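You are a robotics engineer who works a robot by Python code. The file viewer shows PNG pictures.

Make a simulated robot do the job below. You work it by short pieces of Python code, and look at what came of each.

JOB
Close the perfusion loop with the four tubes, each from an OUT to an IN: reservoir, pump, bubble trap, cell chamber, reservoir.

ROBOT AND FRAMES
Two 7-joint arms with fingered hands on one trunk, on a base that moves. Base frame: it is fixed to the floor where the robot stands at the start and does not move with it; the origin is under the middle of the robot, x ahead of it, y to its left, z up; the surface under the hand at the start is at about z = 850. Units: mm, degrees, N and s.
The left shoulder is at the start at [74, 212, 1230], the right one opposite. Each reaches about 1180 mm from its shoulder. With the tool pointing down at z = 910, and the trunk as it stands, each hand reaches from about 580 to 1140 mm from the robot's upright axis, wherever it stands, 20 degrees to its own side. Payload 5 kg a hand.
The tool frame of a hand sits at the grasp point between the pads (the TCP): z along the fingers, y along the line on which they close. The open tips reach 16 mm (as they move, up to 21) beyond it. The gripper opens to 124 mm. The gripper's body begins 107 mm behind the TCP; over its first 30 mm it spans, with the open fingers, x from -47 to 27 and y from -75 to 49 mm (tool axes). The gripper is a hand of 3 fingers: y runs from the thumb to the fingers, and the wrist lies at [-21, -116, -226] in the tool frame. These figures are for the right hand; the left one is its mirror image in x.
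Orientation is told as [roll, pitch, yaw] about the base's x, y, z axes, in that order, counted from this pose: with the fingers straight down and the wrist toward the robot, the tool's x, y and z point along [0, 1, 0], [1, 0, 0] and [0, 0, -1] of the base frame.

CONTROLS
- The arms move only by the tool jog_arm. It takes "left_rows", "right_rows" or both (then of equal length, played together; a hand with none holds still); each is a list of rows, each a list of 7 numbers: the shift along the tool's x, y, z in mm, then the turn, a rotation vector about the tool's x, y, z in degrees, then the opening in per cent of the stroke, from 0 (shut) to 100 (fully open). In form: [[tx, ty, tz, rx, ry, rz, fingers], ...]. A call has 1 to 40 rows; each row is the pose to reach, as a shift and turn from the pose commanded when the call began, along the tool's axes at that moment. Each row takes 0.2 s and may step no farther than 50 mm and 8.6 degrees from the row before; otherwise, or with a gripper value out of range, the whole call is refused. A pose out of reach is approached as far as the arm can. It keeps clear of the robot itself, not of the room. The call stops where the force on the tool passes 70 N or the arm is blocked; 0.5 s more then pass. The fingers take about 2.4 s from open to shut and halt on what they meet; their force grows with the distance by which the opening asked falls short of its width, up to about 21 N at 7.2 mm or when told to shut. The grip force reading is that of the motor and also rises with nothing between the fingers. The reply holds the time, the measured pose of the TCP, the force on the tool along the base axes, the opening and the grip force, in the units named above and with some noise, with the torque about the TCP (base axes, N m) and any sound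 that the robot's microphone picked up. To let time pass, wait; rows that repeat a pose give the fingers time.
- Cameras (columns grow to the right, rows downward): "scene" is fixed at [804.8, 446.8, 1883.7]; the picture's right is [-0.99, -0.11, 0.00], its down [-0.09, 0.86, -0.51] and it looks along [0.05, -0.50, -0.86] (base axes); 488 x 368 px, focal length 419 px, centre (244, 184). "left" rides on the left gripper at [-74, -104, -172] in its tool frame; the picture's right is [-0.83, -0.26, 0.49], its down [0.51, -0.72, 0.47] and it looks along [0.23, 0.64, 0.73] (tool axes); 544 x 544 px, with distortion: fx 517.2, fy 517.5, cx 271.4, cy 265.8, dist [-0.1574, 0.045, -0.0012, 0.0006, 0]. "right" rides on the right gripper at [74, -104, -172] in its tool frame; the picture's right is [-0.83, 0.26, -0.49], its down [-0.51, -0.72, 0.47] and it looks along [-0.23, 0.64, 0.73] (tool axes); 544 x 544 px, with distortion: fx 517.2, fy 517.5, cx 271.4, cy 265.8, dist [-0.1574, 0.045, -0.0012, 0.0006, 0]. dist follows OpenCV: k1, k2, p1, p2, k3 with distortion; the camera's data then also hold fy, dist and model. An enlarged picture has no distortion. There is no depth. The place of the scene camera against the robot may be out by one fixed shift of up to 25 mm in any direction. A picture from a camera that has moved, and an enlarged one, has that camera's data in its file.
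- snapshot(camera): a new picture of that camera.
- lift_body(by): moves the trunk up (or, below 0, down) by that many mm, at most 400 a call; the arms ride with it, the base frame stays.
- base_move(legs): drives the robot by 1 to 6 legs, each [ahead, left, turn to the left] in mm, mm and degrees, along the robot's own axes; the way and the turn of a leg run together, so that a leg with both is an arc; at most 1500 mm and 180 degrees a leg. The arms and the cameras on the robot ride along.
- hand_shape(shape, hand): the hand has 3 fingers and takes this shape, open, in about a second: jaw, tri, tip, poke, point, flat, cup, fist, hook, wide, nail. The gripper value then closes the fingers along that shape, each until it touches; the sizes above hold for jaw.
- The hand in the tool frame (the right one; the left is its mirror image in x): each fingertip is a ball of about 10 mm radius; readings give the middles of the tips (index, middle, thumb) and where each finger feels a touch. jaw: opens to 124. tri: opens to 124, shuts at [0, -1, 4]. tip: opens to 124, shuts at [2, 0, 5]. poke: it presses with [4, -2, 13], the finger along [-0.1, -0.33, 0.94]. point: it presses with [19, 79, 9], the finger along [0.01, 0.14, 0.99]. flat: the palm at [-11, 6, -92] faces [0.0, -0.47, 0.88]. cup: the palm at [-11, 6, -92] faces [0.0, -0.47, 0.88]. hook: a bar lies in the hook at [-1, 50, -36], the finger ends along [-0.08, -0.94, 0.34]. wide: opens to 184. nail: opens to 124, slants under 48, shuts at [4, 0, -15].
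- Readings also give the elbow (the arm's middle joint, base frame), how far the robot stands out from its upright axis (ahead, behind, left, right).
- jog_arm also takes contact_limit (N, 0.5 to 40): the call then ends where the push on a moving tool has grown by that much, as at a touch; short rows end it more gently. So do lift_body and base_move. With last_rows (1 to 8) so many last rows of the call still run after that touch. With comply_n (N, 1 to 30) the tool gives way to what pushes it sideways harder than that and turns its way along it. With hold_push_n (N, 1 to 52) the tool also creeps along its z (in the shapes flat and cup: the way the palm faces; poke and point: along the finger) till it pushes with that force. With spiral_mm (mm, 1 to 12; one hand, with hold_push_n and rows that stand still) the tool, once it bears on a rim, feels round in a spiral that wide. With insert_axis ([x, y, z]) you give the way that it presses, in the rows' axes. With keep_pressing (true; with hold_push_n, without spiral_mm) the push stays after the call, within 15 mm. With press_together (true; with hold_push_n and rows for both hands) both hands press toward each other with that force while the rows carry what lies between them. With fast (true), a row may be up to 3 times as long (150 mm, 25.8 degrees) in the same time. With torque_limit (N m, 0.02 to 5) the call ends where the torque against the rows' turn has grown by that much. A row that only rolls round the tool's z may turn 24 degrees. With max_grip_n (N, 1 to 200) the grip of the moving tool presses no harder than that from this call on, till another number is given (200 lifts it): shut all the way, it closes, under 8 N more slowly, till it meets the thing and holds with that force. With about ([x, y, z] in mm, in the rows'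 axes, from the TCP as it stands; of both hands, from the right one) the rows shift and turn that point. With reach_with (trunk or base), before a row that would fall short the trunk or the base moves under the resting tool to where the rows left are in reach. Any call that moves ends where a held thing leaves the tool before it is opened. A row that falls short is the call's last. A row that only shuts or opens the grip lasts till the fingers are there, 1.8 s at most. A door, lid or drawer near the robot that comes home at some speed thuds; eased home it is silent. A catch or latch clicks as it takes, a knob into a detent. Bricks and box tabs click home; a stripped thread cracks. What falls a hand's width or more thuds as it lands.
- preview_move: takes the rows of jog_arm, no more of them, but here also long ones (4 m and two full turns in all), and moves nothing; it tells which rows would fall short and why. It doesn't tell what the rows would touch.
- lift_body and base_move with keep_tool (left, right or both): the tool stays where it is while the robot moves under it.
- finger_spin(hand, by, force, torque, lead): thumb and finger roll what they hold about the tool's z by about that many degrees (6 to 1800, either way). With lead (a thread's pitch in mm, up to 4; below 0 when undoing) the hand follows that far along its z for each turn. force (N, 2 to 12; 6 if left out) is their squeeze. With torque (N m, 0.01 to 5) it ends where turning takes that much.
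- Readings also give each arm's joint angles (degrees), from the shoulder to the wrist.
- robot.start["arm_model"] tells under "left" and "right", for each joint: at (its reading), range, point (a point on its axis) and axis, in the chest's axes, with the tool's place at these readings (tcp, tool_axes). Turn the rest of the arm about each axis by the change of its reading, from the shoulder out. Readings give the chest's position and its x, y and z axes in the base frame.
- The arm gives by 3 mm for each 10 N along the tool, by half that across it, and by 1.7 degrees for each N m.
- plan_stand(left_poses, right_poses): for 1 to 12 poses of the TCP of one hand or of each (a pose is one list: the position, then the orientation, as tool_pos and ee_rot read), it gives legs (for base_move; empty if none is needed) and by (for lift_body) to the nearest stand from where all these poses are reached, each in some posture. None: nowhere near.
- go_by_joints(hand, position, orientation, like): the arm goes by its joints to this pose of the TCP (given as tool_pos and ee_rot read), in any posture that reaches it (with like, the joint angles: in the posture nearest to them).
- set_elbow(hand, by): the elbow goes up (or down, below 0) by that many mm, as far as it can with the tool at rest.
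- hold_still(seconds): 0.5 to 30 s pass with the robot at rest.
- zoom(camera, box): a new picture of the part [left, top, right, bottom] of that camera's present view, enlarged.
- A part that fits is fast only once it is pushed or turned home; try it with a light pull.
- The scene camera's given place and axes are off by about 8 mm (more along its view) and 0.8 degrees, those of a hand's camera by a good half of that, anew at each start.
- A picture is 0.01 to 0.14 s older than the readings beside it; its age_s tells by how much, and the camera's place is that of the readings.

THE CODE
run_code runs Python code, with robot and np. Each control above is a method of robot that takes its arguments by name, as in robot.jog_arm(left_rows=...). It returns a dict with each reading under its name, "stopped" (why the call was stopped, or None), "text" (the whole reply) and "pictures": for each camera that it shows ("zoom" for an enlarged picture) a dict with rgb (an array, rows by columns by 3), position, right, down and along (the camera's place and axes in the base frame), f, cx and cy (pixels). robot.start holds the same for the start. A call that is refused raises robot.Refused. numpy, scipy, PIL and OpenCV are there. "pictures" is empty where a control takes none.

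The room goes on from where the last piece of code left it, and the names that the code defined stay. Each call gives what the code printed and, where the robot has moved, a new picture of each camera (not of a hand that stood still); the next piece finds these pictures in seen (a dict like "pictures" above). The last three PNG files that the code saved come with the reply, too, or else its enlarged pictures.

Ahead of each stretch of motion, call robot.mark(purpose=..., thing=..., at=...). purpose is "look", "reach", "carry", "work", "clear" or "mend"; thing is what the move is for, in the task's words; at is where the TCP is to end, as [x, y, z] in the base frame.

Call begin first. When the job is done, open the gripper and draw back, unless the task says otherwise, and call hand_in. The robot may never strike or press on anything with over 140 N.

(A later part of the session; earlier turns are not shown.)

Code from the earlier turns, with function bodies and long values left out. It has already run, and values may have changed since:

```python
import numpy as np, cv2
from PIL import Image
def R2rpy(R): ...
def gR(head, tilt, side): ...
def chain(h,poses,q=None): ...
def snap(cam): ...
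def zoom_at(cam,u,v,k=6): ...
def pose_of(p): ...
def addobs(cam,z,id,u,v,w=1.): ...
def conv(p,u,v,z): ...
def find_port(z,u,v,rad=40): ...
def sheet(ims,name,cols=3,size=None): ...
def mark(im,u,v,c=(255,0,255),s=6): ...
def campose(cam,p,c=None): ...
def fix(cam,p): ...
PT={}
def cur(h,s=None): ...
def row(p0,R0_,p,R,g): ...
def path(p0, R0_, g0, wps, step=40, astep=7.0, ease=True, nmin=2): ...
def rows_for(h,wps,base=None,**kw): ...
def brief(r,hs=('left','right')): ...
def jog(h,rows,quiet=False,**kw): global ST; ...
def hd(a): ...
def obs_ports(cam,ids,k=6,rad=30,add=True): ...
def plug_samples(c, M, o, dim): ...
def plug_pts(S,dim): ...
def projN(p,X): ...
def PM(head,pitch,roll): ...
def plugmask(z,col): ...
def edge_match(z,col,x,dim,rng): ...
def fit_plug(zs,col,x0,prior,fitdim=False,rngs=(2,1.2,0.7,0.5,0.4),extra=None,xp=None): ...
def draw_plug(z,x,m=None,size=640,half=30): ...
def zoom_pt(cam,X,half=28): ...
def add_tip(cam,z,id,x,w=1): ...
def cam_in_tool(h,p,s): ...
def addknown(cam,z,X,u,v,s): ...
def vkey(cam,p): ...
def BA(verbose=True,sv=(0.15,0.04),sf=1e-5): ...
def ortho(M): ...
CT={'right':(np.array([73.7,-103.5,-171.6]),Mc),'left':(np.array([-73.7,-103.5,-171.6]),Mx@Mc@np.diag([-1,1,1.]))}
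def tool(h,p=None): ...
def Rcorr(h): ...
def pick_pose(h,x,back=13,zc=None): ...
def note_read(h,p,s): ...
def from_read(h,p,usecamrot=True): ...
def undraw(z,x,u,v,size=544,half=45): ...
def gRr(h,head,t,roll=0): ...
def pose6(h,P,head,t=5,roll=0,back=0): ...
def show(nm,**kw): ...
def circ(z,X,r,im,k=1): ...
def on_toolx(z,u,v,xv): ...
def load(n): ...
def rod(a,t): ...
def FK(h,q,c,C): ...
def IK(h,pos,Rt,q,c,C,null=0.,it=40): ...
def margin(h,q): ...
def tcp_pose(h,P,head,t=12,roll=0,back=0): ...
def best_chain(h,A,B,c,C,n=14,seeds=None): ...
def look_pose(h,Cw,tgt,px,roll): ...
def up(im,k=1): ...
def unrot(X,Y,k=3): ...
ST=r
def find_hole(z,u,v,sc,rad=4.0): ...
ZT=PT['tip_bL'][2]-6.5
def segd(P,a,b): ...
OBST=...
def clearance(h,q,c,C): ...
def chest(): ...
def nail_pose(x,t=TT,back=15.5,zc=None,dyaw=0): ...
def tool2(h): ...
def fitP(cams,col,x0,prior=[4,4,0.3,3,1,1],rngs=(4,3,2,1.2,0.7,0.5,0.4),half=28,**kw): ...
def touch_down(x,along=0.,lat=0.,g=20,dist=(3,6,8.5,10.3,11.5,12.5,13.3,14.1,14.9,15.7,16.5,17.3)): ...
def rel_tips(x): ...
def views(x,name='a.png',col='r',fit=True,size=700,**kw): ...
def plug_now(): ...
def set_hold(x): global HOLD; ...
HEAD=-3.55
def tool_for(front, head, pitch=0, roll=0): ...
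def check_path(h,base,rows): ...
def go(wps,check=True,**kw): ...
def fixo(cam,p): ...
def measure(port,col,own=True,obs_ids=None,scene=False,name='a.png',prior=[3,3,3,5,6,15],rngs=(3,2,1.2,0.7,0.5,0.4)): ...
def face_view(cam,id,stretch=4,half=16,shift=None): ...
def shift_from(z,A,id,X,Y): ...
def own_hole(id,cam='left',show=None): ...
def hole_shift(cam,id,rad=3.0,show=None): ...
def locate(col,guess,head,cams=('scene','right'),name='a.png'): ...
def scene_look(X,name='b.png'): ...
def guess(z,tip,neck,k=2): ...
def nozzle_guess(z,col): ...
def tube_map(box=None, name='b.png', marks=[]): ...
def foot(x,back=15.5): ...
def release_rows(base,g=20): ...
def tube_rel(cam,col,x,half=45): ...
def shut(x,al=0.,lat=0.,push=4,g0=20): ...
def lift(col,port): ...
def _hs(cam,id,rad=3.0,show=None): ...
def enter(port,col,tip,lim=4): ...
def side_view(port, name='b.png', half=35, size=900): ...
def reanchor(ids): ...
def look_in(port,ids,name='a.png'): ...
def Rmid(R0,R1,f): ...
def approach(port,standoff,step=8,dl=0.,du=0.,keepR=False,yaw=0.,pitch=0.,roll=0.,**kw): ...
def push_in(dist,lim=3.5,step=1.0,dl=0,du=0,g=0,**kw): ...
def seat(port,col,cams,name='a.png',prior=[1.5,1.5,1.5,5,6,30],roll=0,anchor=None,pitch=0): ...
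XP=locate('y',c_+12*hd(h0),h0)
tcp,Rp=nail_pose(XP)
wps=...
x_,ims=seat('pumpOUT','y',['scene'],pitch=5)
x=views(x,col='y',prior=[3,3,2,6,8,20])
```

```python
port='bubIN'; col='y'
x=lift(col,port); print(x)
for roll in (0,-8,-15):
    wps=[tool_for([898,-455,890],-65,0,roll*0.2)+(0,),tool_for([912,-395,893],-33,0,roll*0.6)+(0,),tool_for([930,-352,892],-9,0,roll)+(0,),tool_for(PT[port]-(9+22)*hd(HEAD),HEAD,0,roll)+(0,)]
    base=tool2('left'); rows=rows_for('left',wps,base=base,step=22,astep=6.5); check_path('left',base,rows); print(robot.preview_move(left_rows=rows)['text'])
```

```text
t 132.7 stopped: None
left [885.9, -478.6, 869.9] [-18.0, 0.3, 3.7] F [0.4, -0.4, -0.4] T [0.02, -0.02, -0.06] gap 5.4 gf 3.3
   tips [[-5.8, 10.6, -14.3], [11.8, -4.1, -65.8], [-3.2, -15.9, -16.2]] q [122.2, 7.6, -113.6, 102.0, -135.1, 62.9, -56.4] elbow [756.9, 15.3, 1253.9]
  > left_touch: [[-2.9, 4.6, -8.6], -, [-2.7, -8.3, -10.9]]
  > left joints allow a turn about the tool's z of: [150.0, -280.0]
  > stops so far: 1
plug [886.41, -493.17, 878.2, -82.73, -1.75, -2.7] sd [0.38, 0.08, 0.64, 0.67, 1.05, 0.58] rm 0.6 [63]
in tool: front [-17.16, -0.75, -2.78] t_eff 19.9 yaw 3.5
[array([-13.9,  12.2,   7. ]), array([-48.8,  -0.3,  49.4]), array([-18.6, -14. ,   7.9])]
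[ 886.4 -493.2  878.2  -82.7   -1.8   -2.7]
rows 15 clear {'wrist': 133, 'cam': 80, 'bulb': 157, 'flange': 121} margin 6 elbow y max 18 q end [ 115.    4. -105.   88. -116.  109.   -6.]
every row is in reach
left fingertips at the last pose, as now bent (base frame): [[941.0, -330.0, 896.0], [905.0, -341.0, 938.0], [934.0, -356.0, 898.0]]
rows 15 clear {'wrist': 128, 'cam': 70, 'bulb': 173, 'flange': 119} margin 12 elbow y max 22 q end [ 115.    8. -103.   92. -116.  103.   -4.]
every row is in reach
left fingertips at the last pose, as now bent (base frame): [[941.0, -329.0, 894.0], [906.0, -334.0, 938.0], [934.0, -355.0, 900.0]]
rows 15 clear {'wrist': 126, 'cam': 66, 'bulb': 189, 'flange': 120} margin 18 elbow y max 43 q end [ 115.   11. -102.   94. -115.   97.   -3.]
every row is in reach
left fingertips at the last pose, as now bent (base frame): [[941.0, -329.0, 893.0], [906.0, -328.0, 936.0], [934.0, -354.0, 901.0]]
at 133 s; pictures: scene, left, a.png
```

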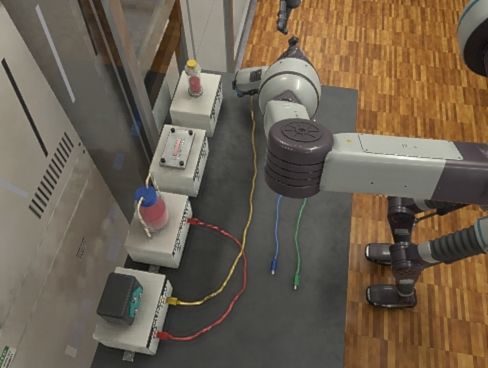

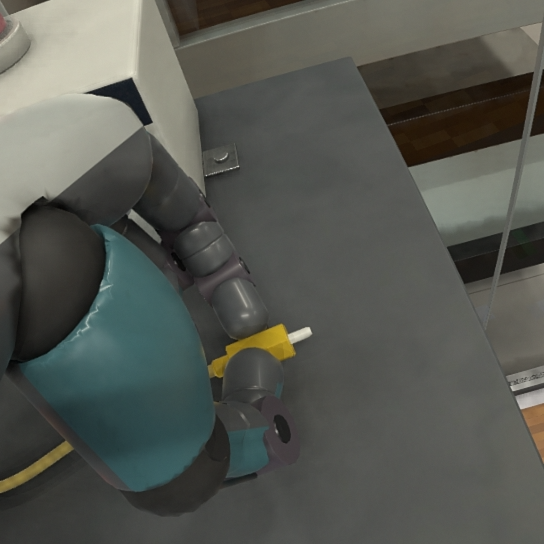

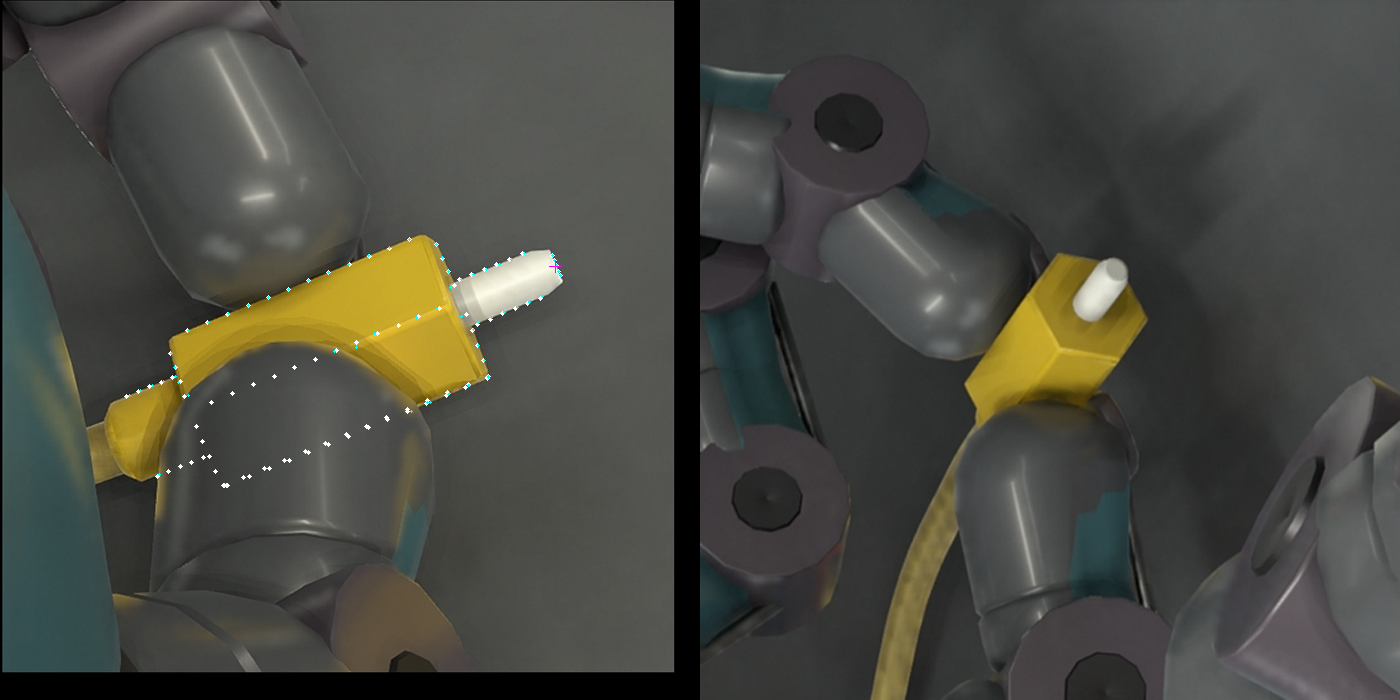

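```python
roll=-8
wps=[tool_for([898,-455,890],-65,0,roll*0.2)+(0,),tool_for([912,-395,893],-33,0,roll*0.6)+(0,),tool_for([930,-352,892],-9,0,roll)+(0,),tool_for(PT[port]-(9+22)*hd(HEAD),HEAD,2,roll)+(0,)]
r=go(wps,step=22,astep=6.5,max_grip_n=10)
x,tip=measure(port,col,obs_ids=['bubOUT','bubIN'])
```

```text
rows 15 clear {'wrist': 135, 'cam': 76, 'bulb': 176, 'flange': 124} margin 12 elbow y max 22 q end [ 115.    8. -104.   93. -117.  103.   -2.]
t 136.1 stopped: None
left [938.6, -341.5, 881.0] [-22.5, 7.7, 82.2] F [0.0, -0.4, -0.4] T [0.01, 0.01, 0.03] gap 3.9 gf 4.9
   tips [[-5.8, 10.6, -14.3], [11.2, -3.2, -69.4], [-3.4, -16.5, -16.0]] q [115.4, 7.8, -103.7, 92.9, -117.5, 102.6, -2.5] elbow [756.0, 9.9, 1203.5]
  > left_touch: [[-2.6, 4.1, -8.5], -, [-3.7, -7.6, -8.3]]
  > left joints allow a turn about the tool's z of: [90.0, -230.0]
  > stops so far: 1
obs shifts [([-0.39, 0.81, 1.14], np.float64(5.1)), ([-0.38, 0.68, 1.13], np.float64(4.4))]
own shift [0.98, 0.57, 0.51] 0.0
tip (ahead,left,up) from hole [-22.34, -0.42, 3.06] yaw -3.1 pitch 9.8 roll -11.9 sd [0.04, 0.06, 0.07, 0.25, 0.39, 0.52] rm 0.6 [62, 34]
in tool: front [-17.42, -0.32, -2.54] t_eff 12.6 yaw -0.4
at 136 s; pictures: scene, left, a.png
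```

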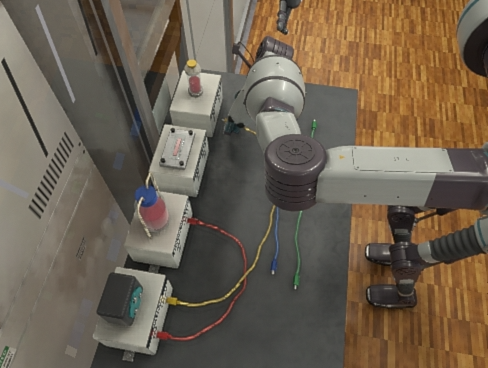

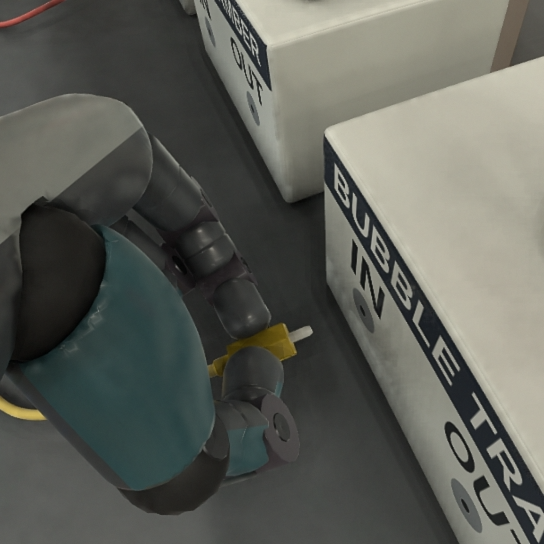

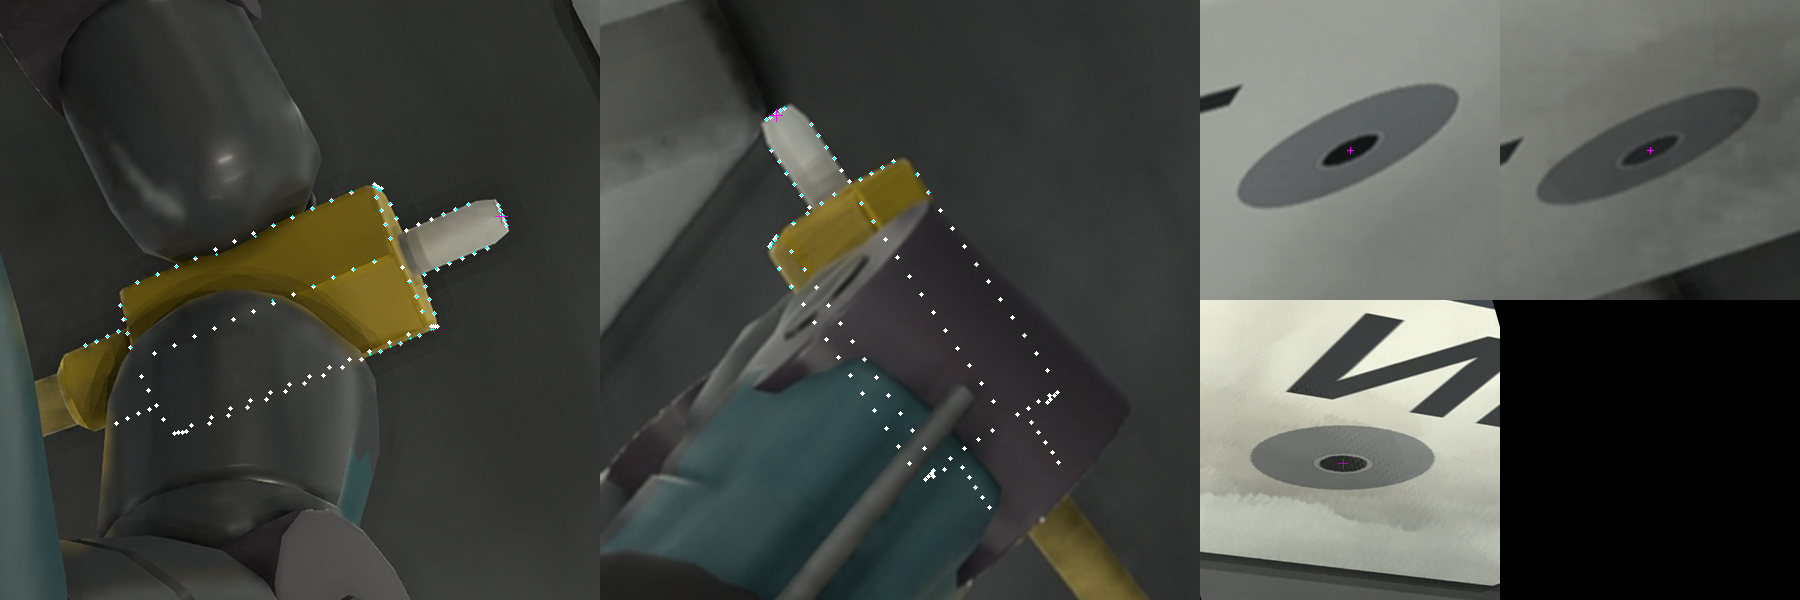

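```python
print(OBST)
for roll in (4,0,-4,-8,-15):
  for pitch in (1,3):
    p,R=tool_for(PT[port]+2*hd(HEAD),HEAD,pitch,roll)
    q,e,P=IK('left',p,R,np.array(ST['left_joint angles']),*chest()); print(roll,pitch,np.round(q),round(margin('left',q)),clearance('left',q,*chest()),(p+R@CT['left'][0]).round())
z=zoom_pt('right',np.array([990,-400,1040.]),130); Image.fromarray(cv2.resize(z['rgb'],None,fx=1.6,fy=1.6,interpolation=cv2.INTER_CUBIC)).save('a.png')
```

```text
[(array([1066.5,  -19.1,  952.6]), array([1066.5,  -19.1, 1110. ]), 3), (array([1073.3,   80.2,  952.6]), array([1073.3,   80.2, 1110. ]), 3), (array([1069.3,   29.5,  955. ]), array([1069.3,   29.5, 1030. ]), 36), (array([1069.3,   29.5, 1030. ]), array([1069.3,   29.5, 1075. ]), 24), (array([1044., -390.,  955.]), array([1044., -390., 1060.]), 20), (array([1100.,  225.,  990.]), array([1100.,  255.,  990.]), 55)]
4 1 [ 116.   -1. -106.   75. -111.  110.  -13.] 5 {'wrist': 85, 'cam': 47, 'bulb': 115, 'flange': 72} [ 996. -461. 1059.]
4 3 [ 116.   -1. -106.   76. -112.  110.  -12.] 5 {'wrist': 91, 'cam': 50, 'bulb': 118, 'flange': 77} [ 990. -461. 1059.]
0 1 [ 116.    1. -104.   77. -110.  108.  -13.] 7 {'wrist': 80, 'cam': 37, 'bulb': 122, 'flange': 69} [ 997. -449. 1066.]
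0 3 [ 116.    1. -105.   78. -112.  108.  -11.] 7 {'wrist': 86, 'cam': 41, 'bulb': 125, 'flange': 74} [ 990. -449. 1067.]
-4 1 [ 116.    3. -103.   79. -110.  106.  -12.] 9 {'wrist': 77, 'cam': 28, 'bulb': 130, 'flange': 67} [ 997. -437. 1073.]
-4 3 [ 116.    3. -103.   80. -112.  105.  -10.] 10 {'wrist': 82, 'cam': 33, 'bulb': 134, 'flange': 73} [ 991. -436. 1073.]
-8 1 [ 115.    5. -101.   81. -110.  103.  -12.] 12 {'wrist': 73, 'cam': 21, 'bulb': 139, 'flange': 66} [ 998. -424. 1079.]
-8 3 [ 115.    5. -102.   82. -112.  103.  -10.] 12 {'wrist': 80, 'cam': 26, 'bulb': 142, 'flange': 72} [ 991. -423. 1079.]
-15 1 [ 114.    9.  -99.   84. -110.   99.  -11.] 16 {'wrist': 72, 'cam': 14, 'bulb': 156, 'flange': 66} [ 999. -400. 1087.]
-15 3 [ 114.    9.  -99.   85. -112.   98.   -9.] 17 {'wrist': 78, 'cam': 20, 'bulb': 160, 'flange': 72} [ 992. -399. 1087.]
at 136 s; pictures: a.png
```

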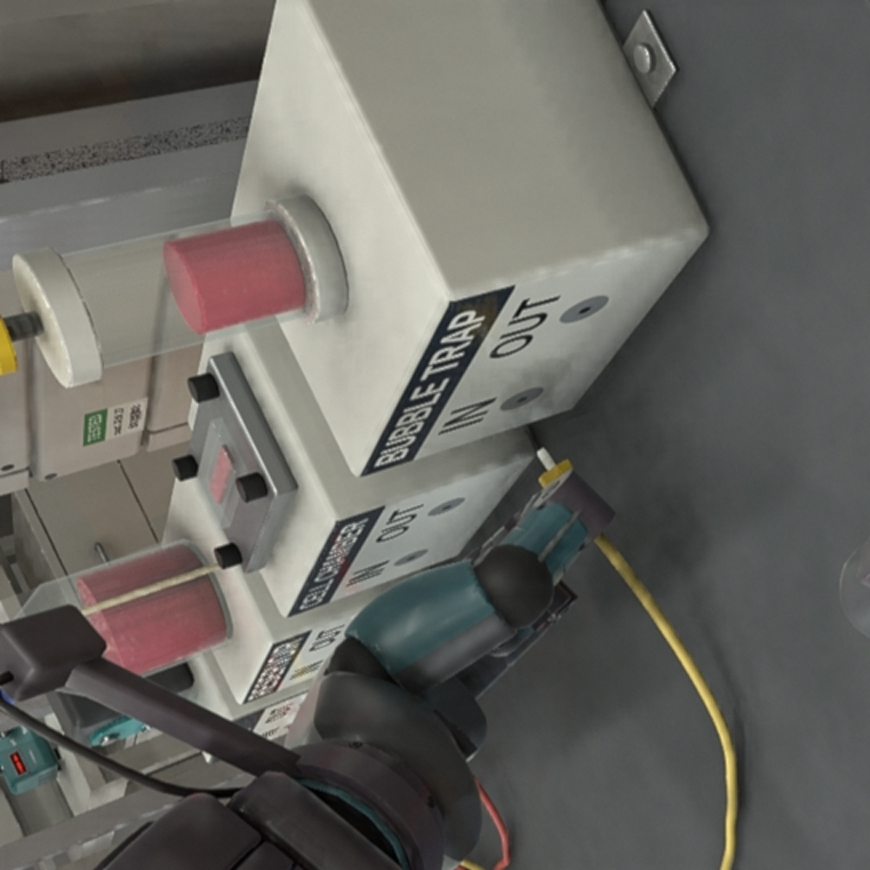

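```python
r=approach(port,12,yaw=-0.3,pitch=1.5,roll=-5)
x,tip=measure(port,col,obs_ids=['bubOUT','bubIN']); side_view(port,'b.png');
```

```text
t 138.0 stopped: None
left [947.6, -341.8, 880.7] [-14.0, 5.0, 86.1] F [-0.5, 0.1, 0.0] T [0.02, -0.01, 0.01] gap 4.0 gf 4.7
   tips [[-5.8, 10.6, -14.3], [12.5, -4.7, -67.7], [-3.4, -16.5, -16.0]] q [118.0, 4.1, -105.7, 84.2, -107.1, 103.5, -8.0] elbow [755.2, -24.5, 1222.4]
  > left_touch: [[-2.7, 3.9, -8.0], -, [-3.2, -8.4, -9.0]]
  > left joints allow a turn about the tool's z of: [190.0, -200.0]
  > stops so far: 1
obs shifts [([-0.38, 0.83, 1.16], np.float64(5.1)), ([-0.39, 0.72, 1.19], np.float64(4.2))]
own shift [0.93, -1.33, -0.58] 0.0
tip (ahead,left,up) from hole [-11.68, -0.22, 0.12] yaw 0.1 pitch 1.3 roll -9.3 sd [0.04, 0.07, 0.1, 0.24, 0.25, 0.6] rm 0.58 [60, 22]
in tool: front [-17.59, -0.27, -2.77] t_eff 12.8 yaw 0.3
at 138 s; pictures: scene, left, a.png, b.png
```

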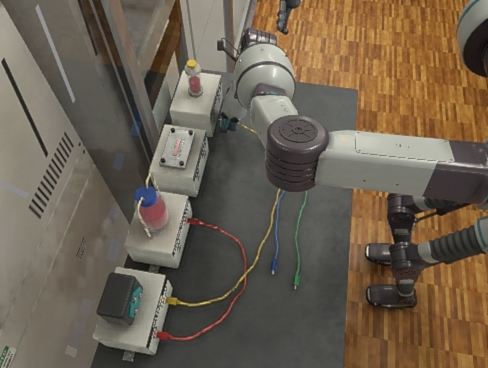

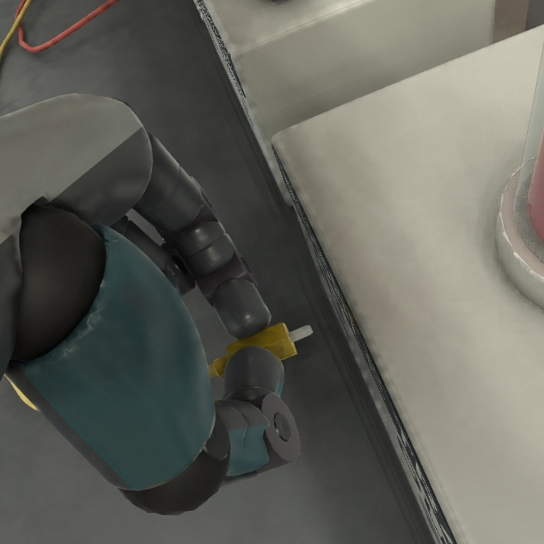

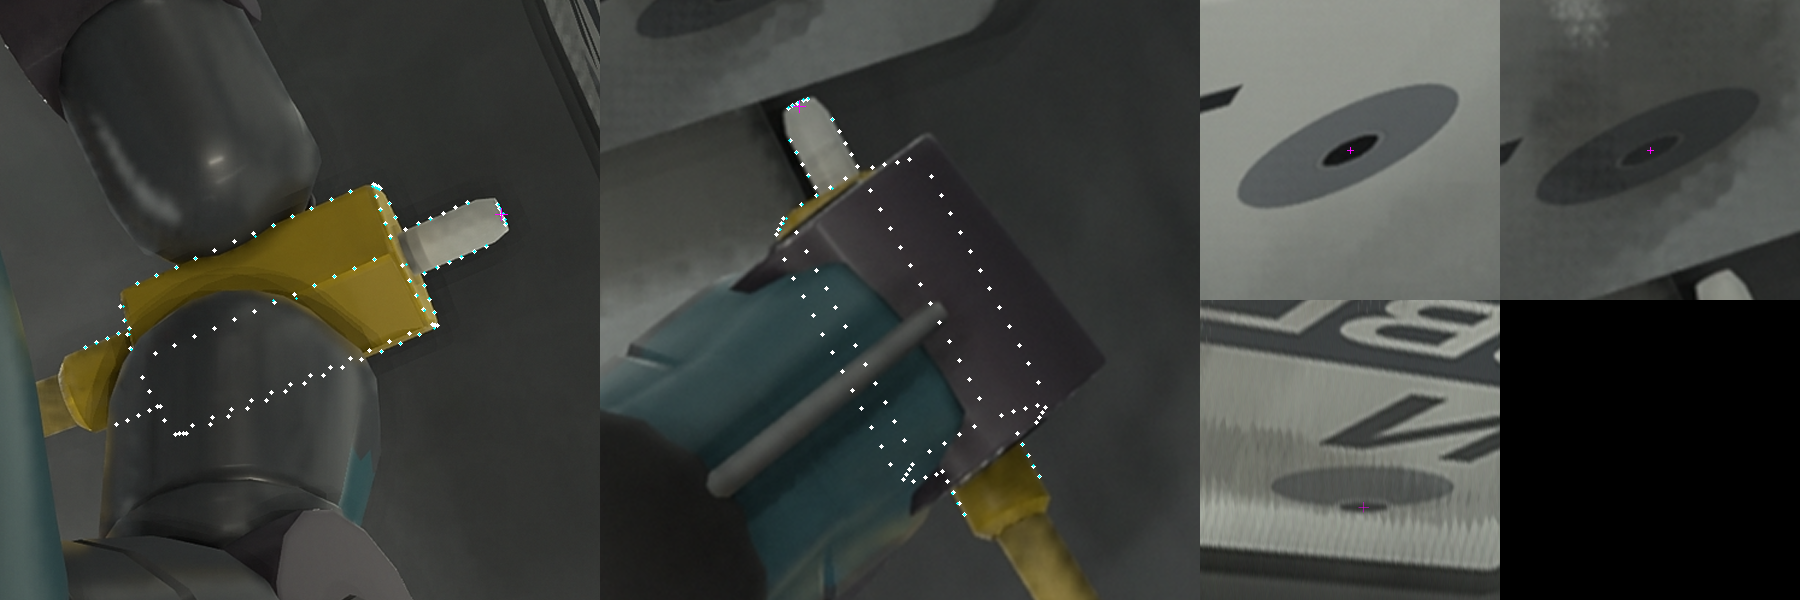

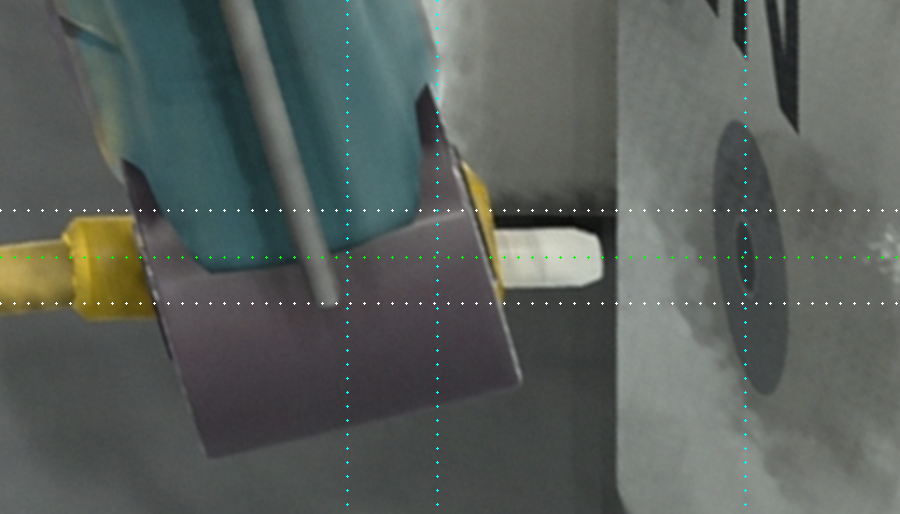

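```python
r=enter(port,col,tip)
look_in(port,['bubOUT'])
```

```text
t 140.6 stopped: stopped in row 11 (left hand): the force on the tool changed by as much as was asked; the commanded pose now lies on the row's line, as far along as the tool got
left [962.1, -343.3, 881.7] [-14.1, 5.0, 86.1] F [-0.6, -0.4, 0.2] T [0.0, 0.02, -0.04] gap 4.1 gf 8.8
   tips [[-5.8, 10.6, -14.3], [12.3, -3.3, -71.4], [-3.8, -15.8, -16.0]] q [118.0, 3.5, -105.8, 81.7, -107.4, 102.8, -9.9] elbow [753.0, -24.2, 1219.2]
  > left_touch: [[-3.9, 4.7, -8.8], -, [-2.6, -7.6, -8.3]]
  > left joints allow a turn about the tool's z of: [190.0, -200.0]
  > stops so far: 1
  > stopped in row 11 (left hand): the force on the tool changed by as much as was asked; the commanded pose now lies on the row's line, as far along as the tool got
moved [14.6 -0.6  1. ] by cam [15.  -1.  -0.5] standoff was 11.7
anchor [[-0.37, 0.81, 1.14]]
at 141 s; pictures: scene, left, a.png
```

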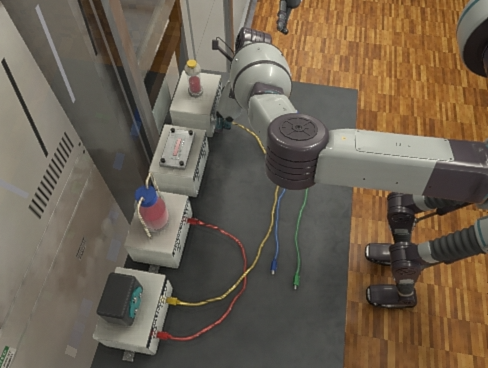

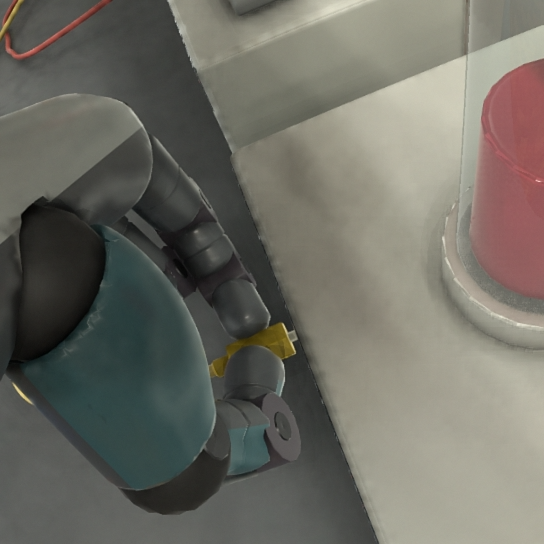

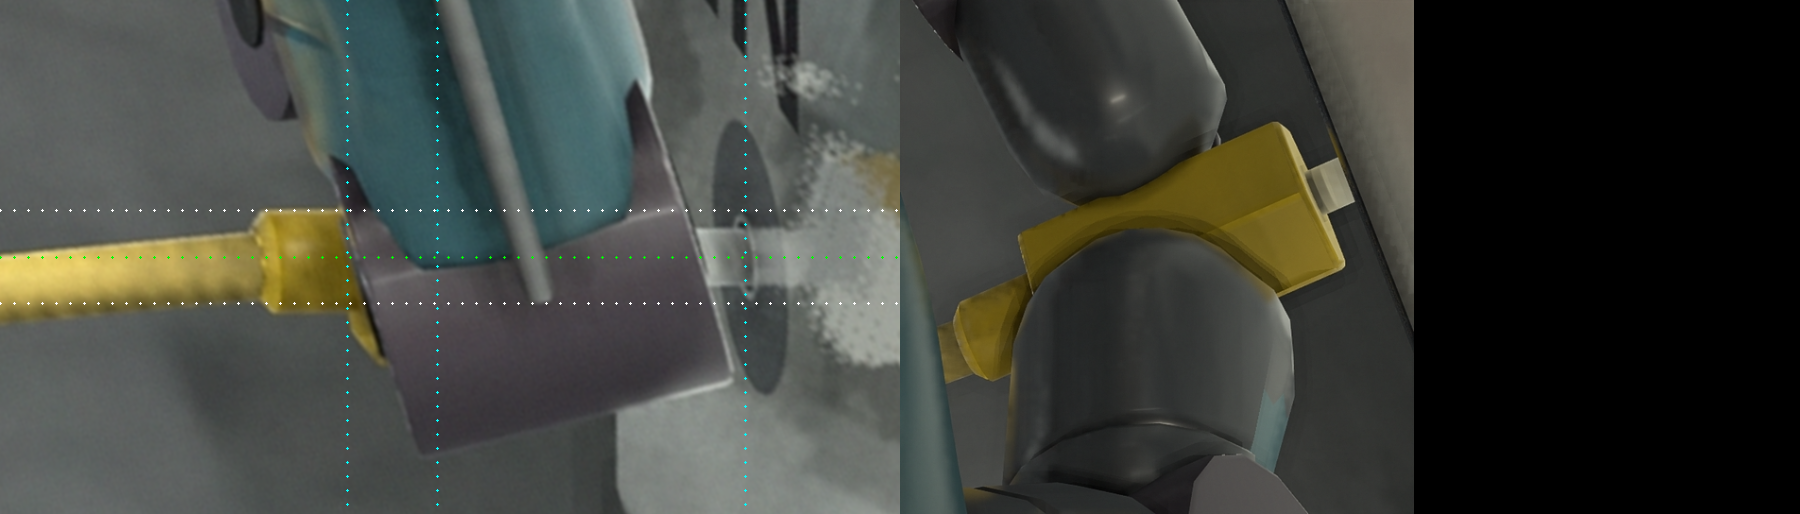

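```python
r=push_in(13,lim=15,step=1.3,du=1.2,max_grip_n=21)
look_in(port,['bubOUT'])
```

```text
t 143.4 stopped: stopped in row 10 (left hand): the force on the tool changed by as much as was asked; the commanded pose now lies on the row's line, as far along as the tool got
left [969.9, -344.2, 880.9] [-14.0, 4.9, 86.2] F [-4.7, 3.1, -0.4] T [-0.04, -0.03, 0.06] gap 2.3 gf 21.2
   tips [[-6.5, 10.8, -12.7], [12.3, -3.3, -71.4], [-3.3, -14.3, -15.8]] q [117.9, 3.1, -105.8, 80.2, -107.5, 102.4, -10.9] elbow [761.4, -28.1, 1217.8]
  > left_touch: [[-7.2, 4.6, -7.2], -, [-4.6, -6.8, -8.2]]
  > left joints allow a turn about the tool's z of: [190.0, -200.0]
  > heard: snap
  > stops so far: 1
  > stopped in row 10 (left hand): the force on the tool changed by as much as was asked; the commanded pose now lies on the row's line, as far along as the tool got
moved [ 7.8 -0.4 -0.8] by cam [ 8.4 -1.3 -0.4]
anchor [[-0.44, 0.82, 1.11]]
at 143 s; pictures: scene, left, a.png
```

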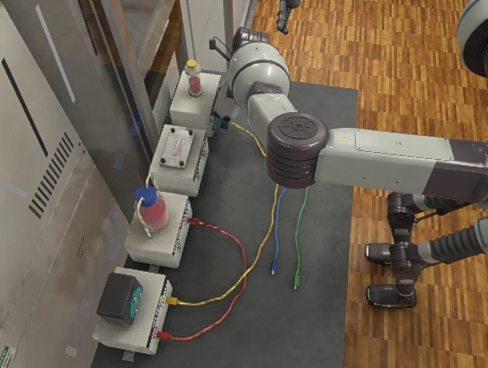

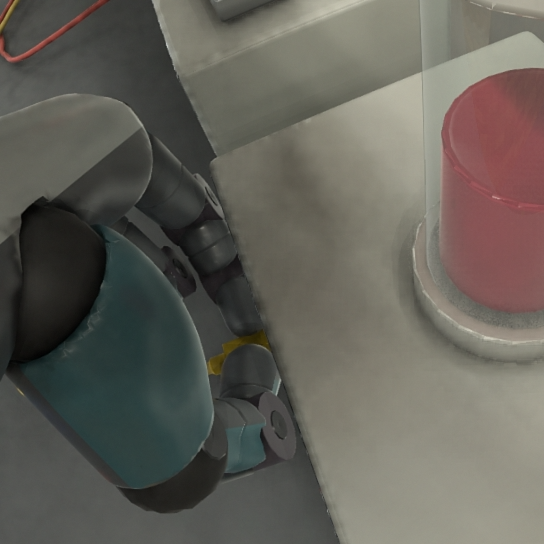

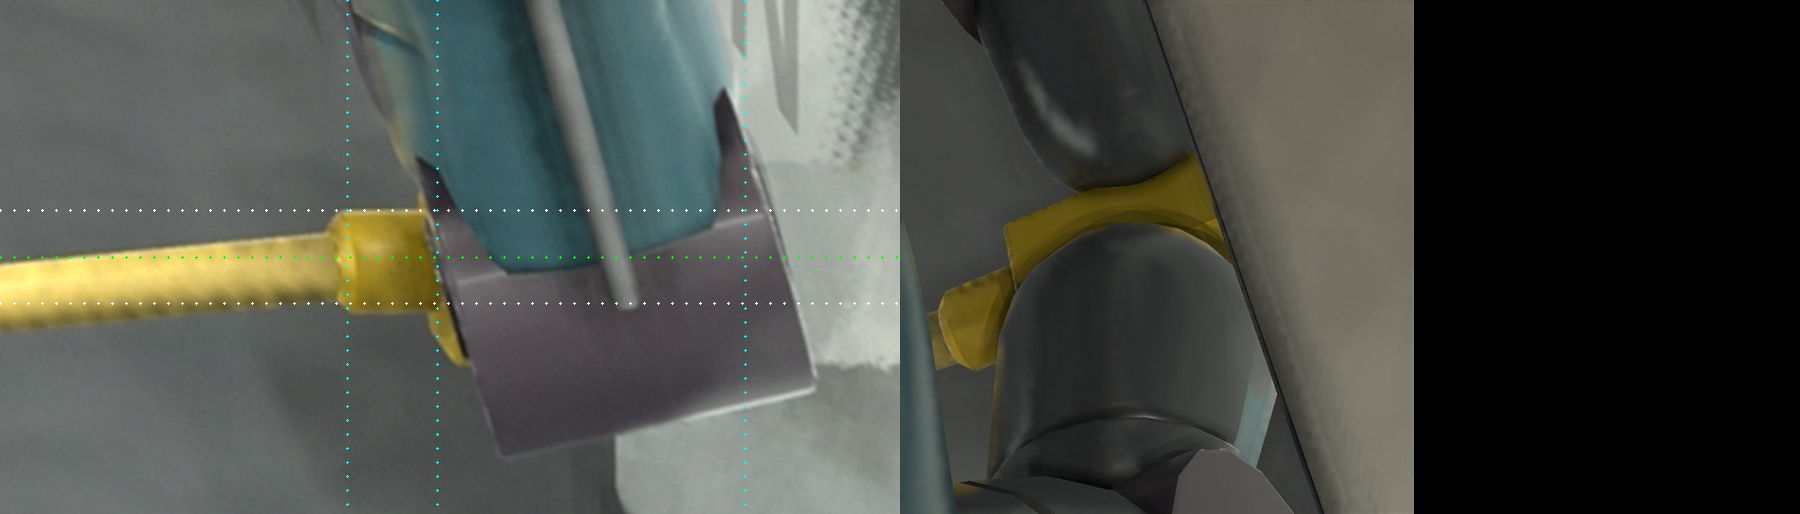

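```python
r=push_in(-5,lim=None,step=1.4,dl=0.4)
look_in(port,['bubOUT'])
```

```text
t 144.4 stopped: None
left [967.8, -344.6, 881.1] [-14.0, 5.0, 86.1] F [2.9, -0.1, -1.7] T [0.01, 0.09, -0.02] gap 2.1 gf 21.0
   tips [[-6.5, 10.8, -12.7], [12.3, -3.3, -71.4], [-3.6, -15.3, -15.3]] q [118.0, 3.3, -105.7, 80.7, -107.5, 102.5, -10.7] elbow [758.4, -28.7, 1219.9]
  > left_touch: [[-8.0, 5.3, -6.6], -, [-6.1, -8.4, -8.3]]
  > left joints allow a turn about the tool's z of: [190.0, -200.0]
  > stops so far: 1
moved [-2.1 -0.5  0.2] by cam [-2.3 -0.1  0.3]
anchor [[-1.27, 0.16, -0.68]]
at 144 s; pictures: scene, a.png
```

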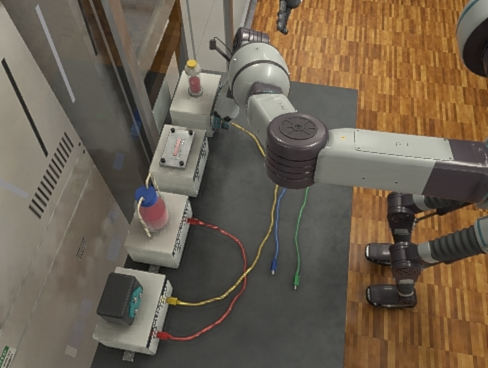

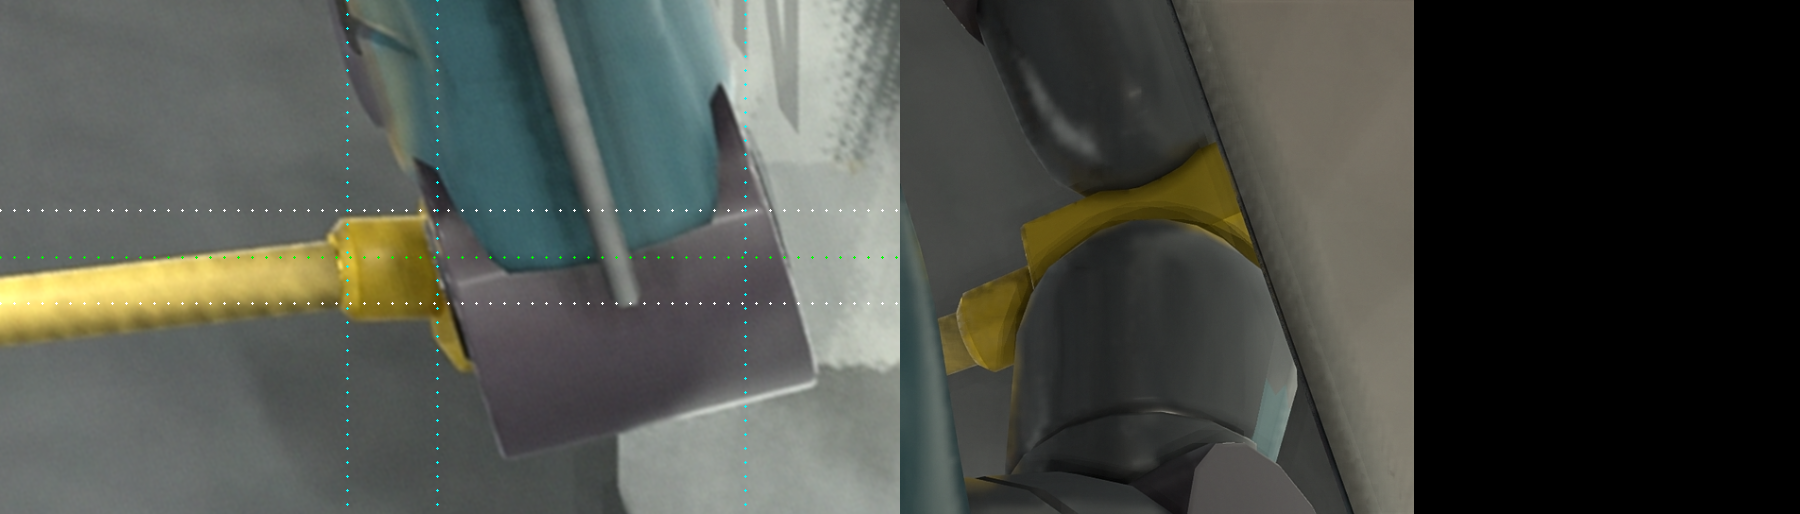

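```python
base=tool2('left'); p0,R=base
robot.mark(purpose='clear',thing='yellow tube plug in bubble trap IN',at=(p0+[-14,0,22]).tolist())
r=jog('left',release_rows(base),max_grip_n=5)
tube_map(None,'c.png')
S=snap('right'); Image.fromarray(cv2.resize(S['rgb'],None,fx=2,fy=2,interpolation=cv2.INTER_CUBIC)).save('b.png')
```

```text
t 146.3 stopped: None
left [967.4, -343.6, 880.9] [-14.1, 5.0, 86.1] F [0.1, -0.5, 0.7] T [-0.01, 0.03, -0.01] gap 22.9 gf 0.2
   tips [[-5.7, 21.7, -13.5], [13.0, -3.5, -56.9], [-3.1, -23.1, -16.4]] q [118.0, 3.3, -105.7, 80.9, -107.5, 102.6, -10.6] elbow [758.4, -28.7, 1219.9]
  > left_mean force: [0.35, 0.34, 0.07]
  > right_mean force: [-0.01, -0.18, -0.14]
  > left joints allow a turn about the tool's z of: [190.0, -200.0]
  > stops so far: 1
at 146 s; pictures: scene, left, c.png, b.png
```

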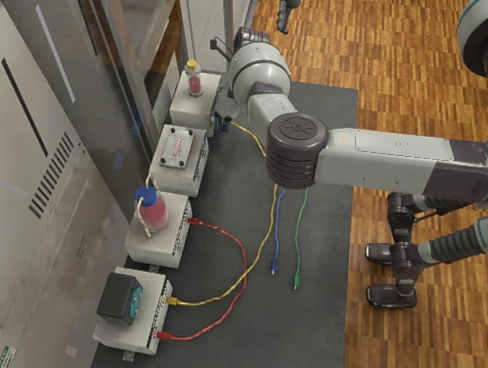

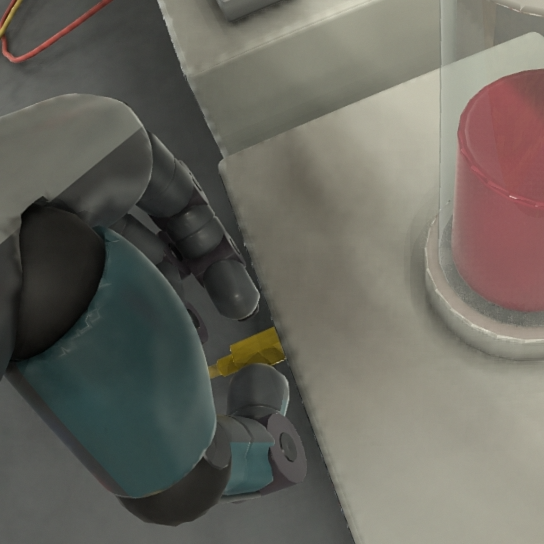

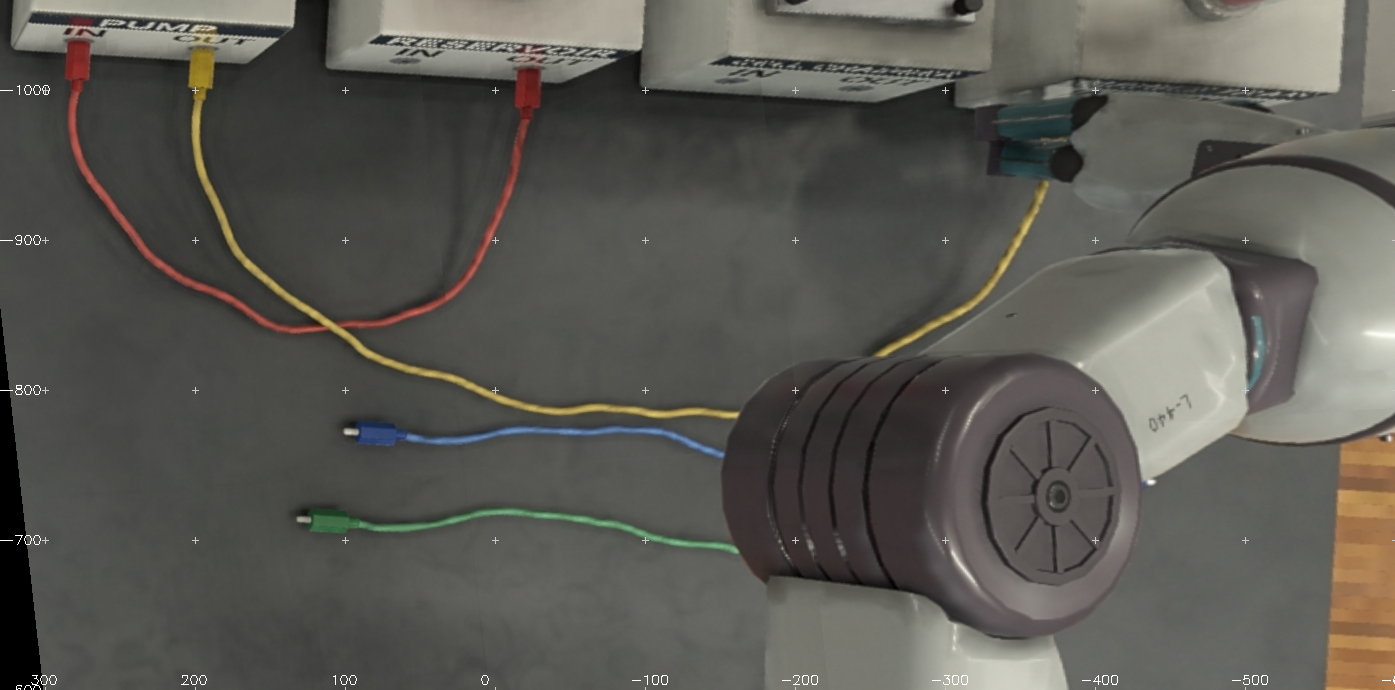

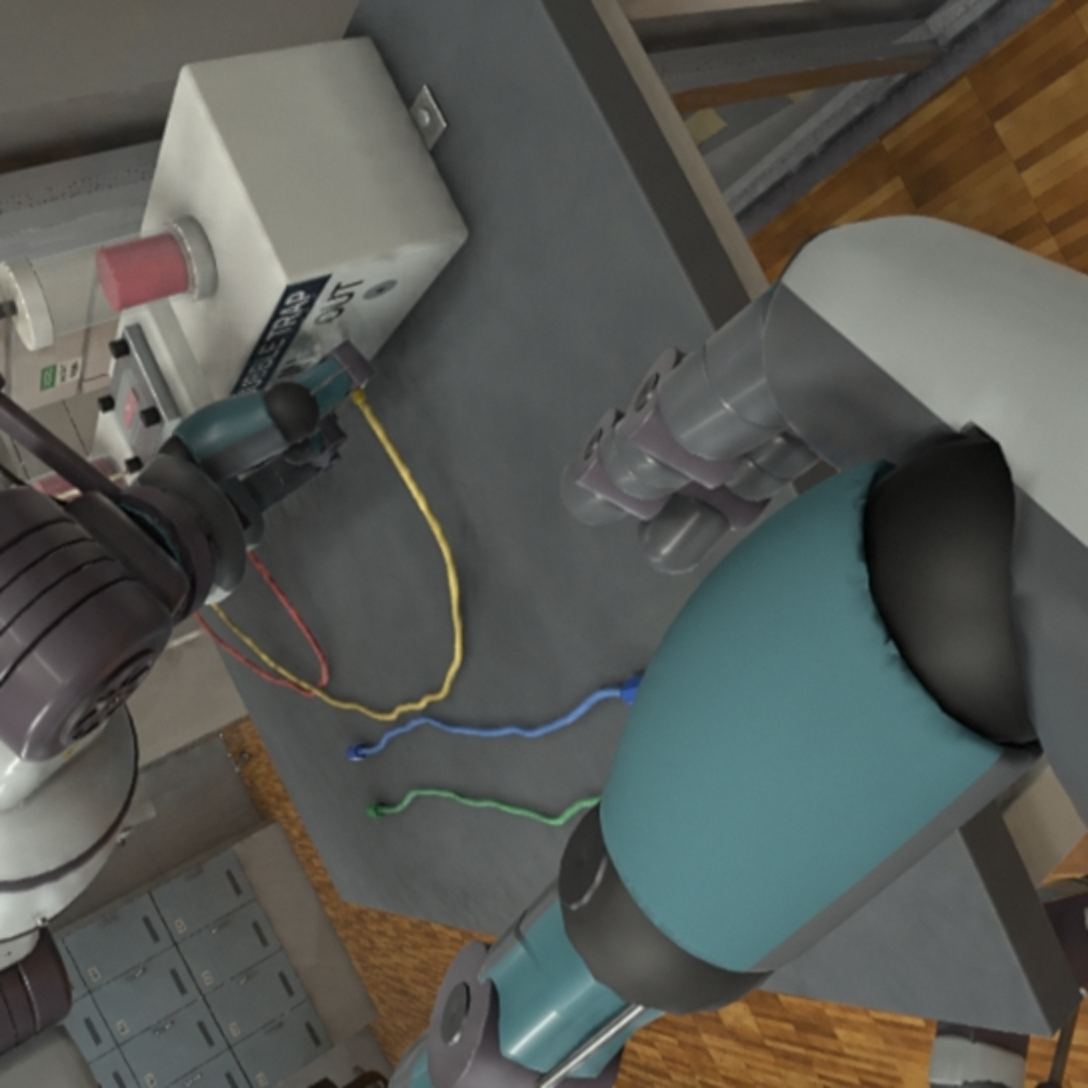

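```python
print(reanchor(['bubOUT']))
XP=locate('b',np.array([771,93,0.]),86)
XP[2]=ZT+6.5; XP[4]=0; XP[5]=0
base=tool2('left'); p0,R=base
tcp,Rp=nail_pose(XP); print(tcp)
wps=[(p0+[-14,0,22],R,20),(p0+[-58,25,55],Rmid(R,Rp,0.06),20),(np.array([830,-130,945]),Rmid(R,Rp,0.55),20),(tcp+[4,-35,62],Rmid(R,Rp,0.96),20),(tcp+[0,-1,33],Rp,20),(tcp+[0,0,10],Rp,20)]
rows=rows_for('left',wps,base=base,step=38,astep=7); check_path('left',base,rows); print(robot.preview_move(left_rows=rows)['text'])
tube_map((670,900,-30,200),'c.png',marks=foot(XP))
```

```text
[[-0.38, 0.05, -0.2]]
plug [772.15, 93.26, 854.82, 85.48, -0.19, -2.23] rm 0.92 [83, 59]
[770.2  79.  845.9]
rows 18 clear {'wrist': 91, 'cam': 39, 'bulb': 146, 'flange': 80} margin 0 elbow y max 316 q end [ 116.   48. -108.  104.  -76.  107.   59.]
every row is in reach
left fingertips at the last pose, as now bent (base frame): [[748.0, 80.0, 871.0], [772.0, 48.0, 906.0], [793.0, 74.0, 872.0]]
at 146 s; pictures: scene, a.png, c.png
```

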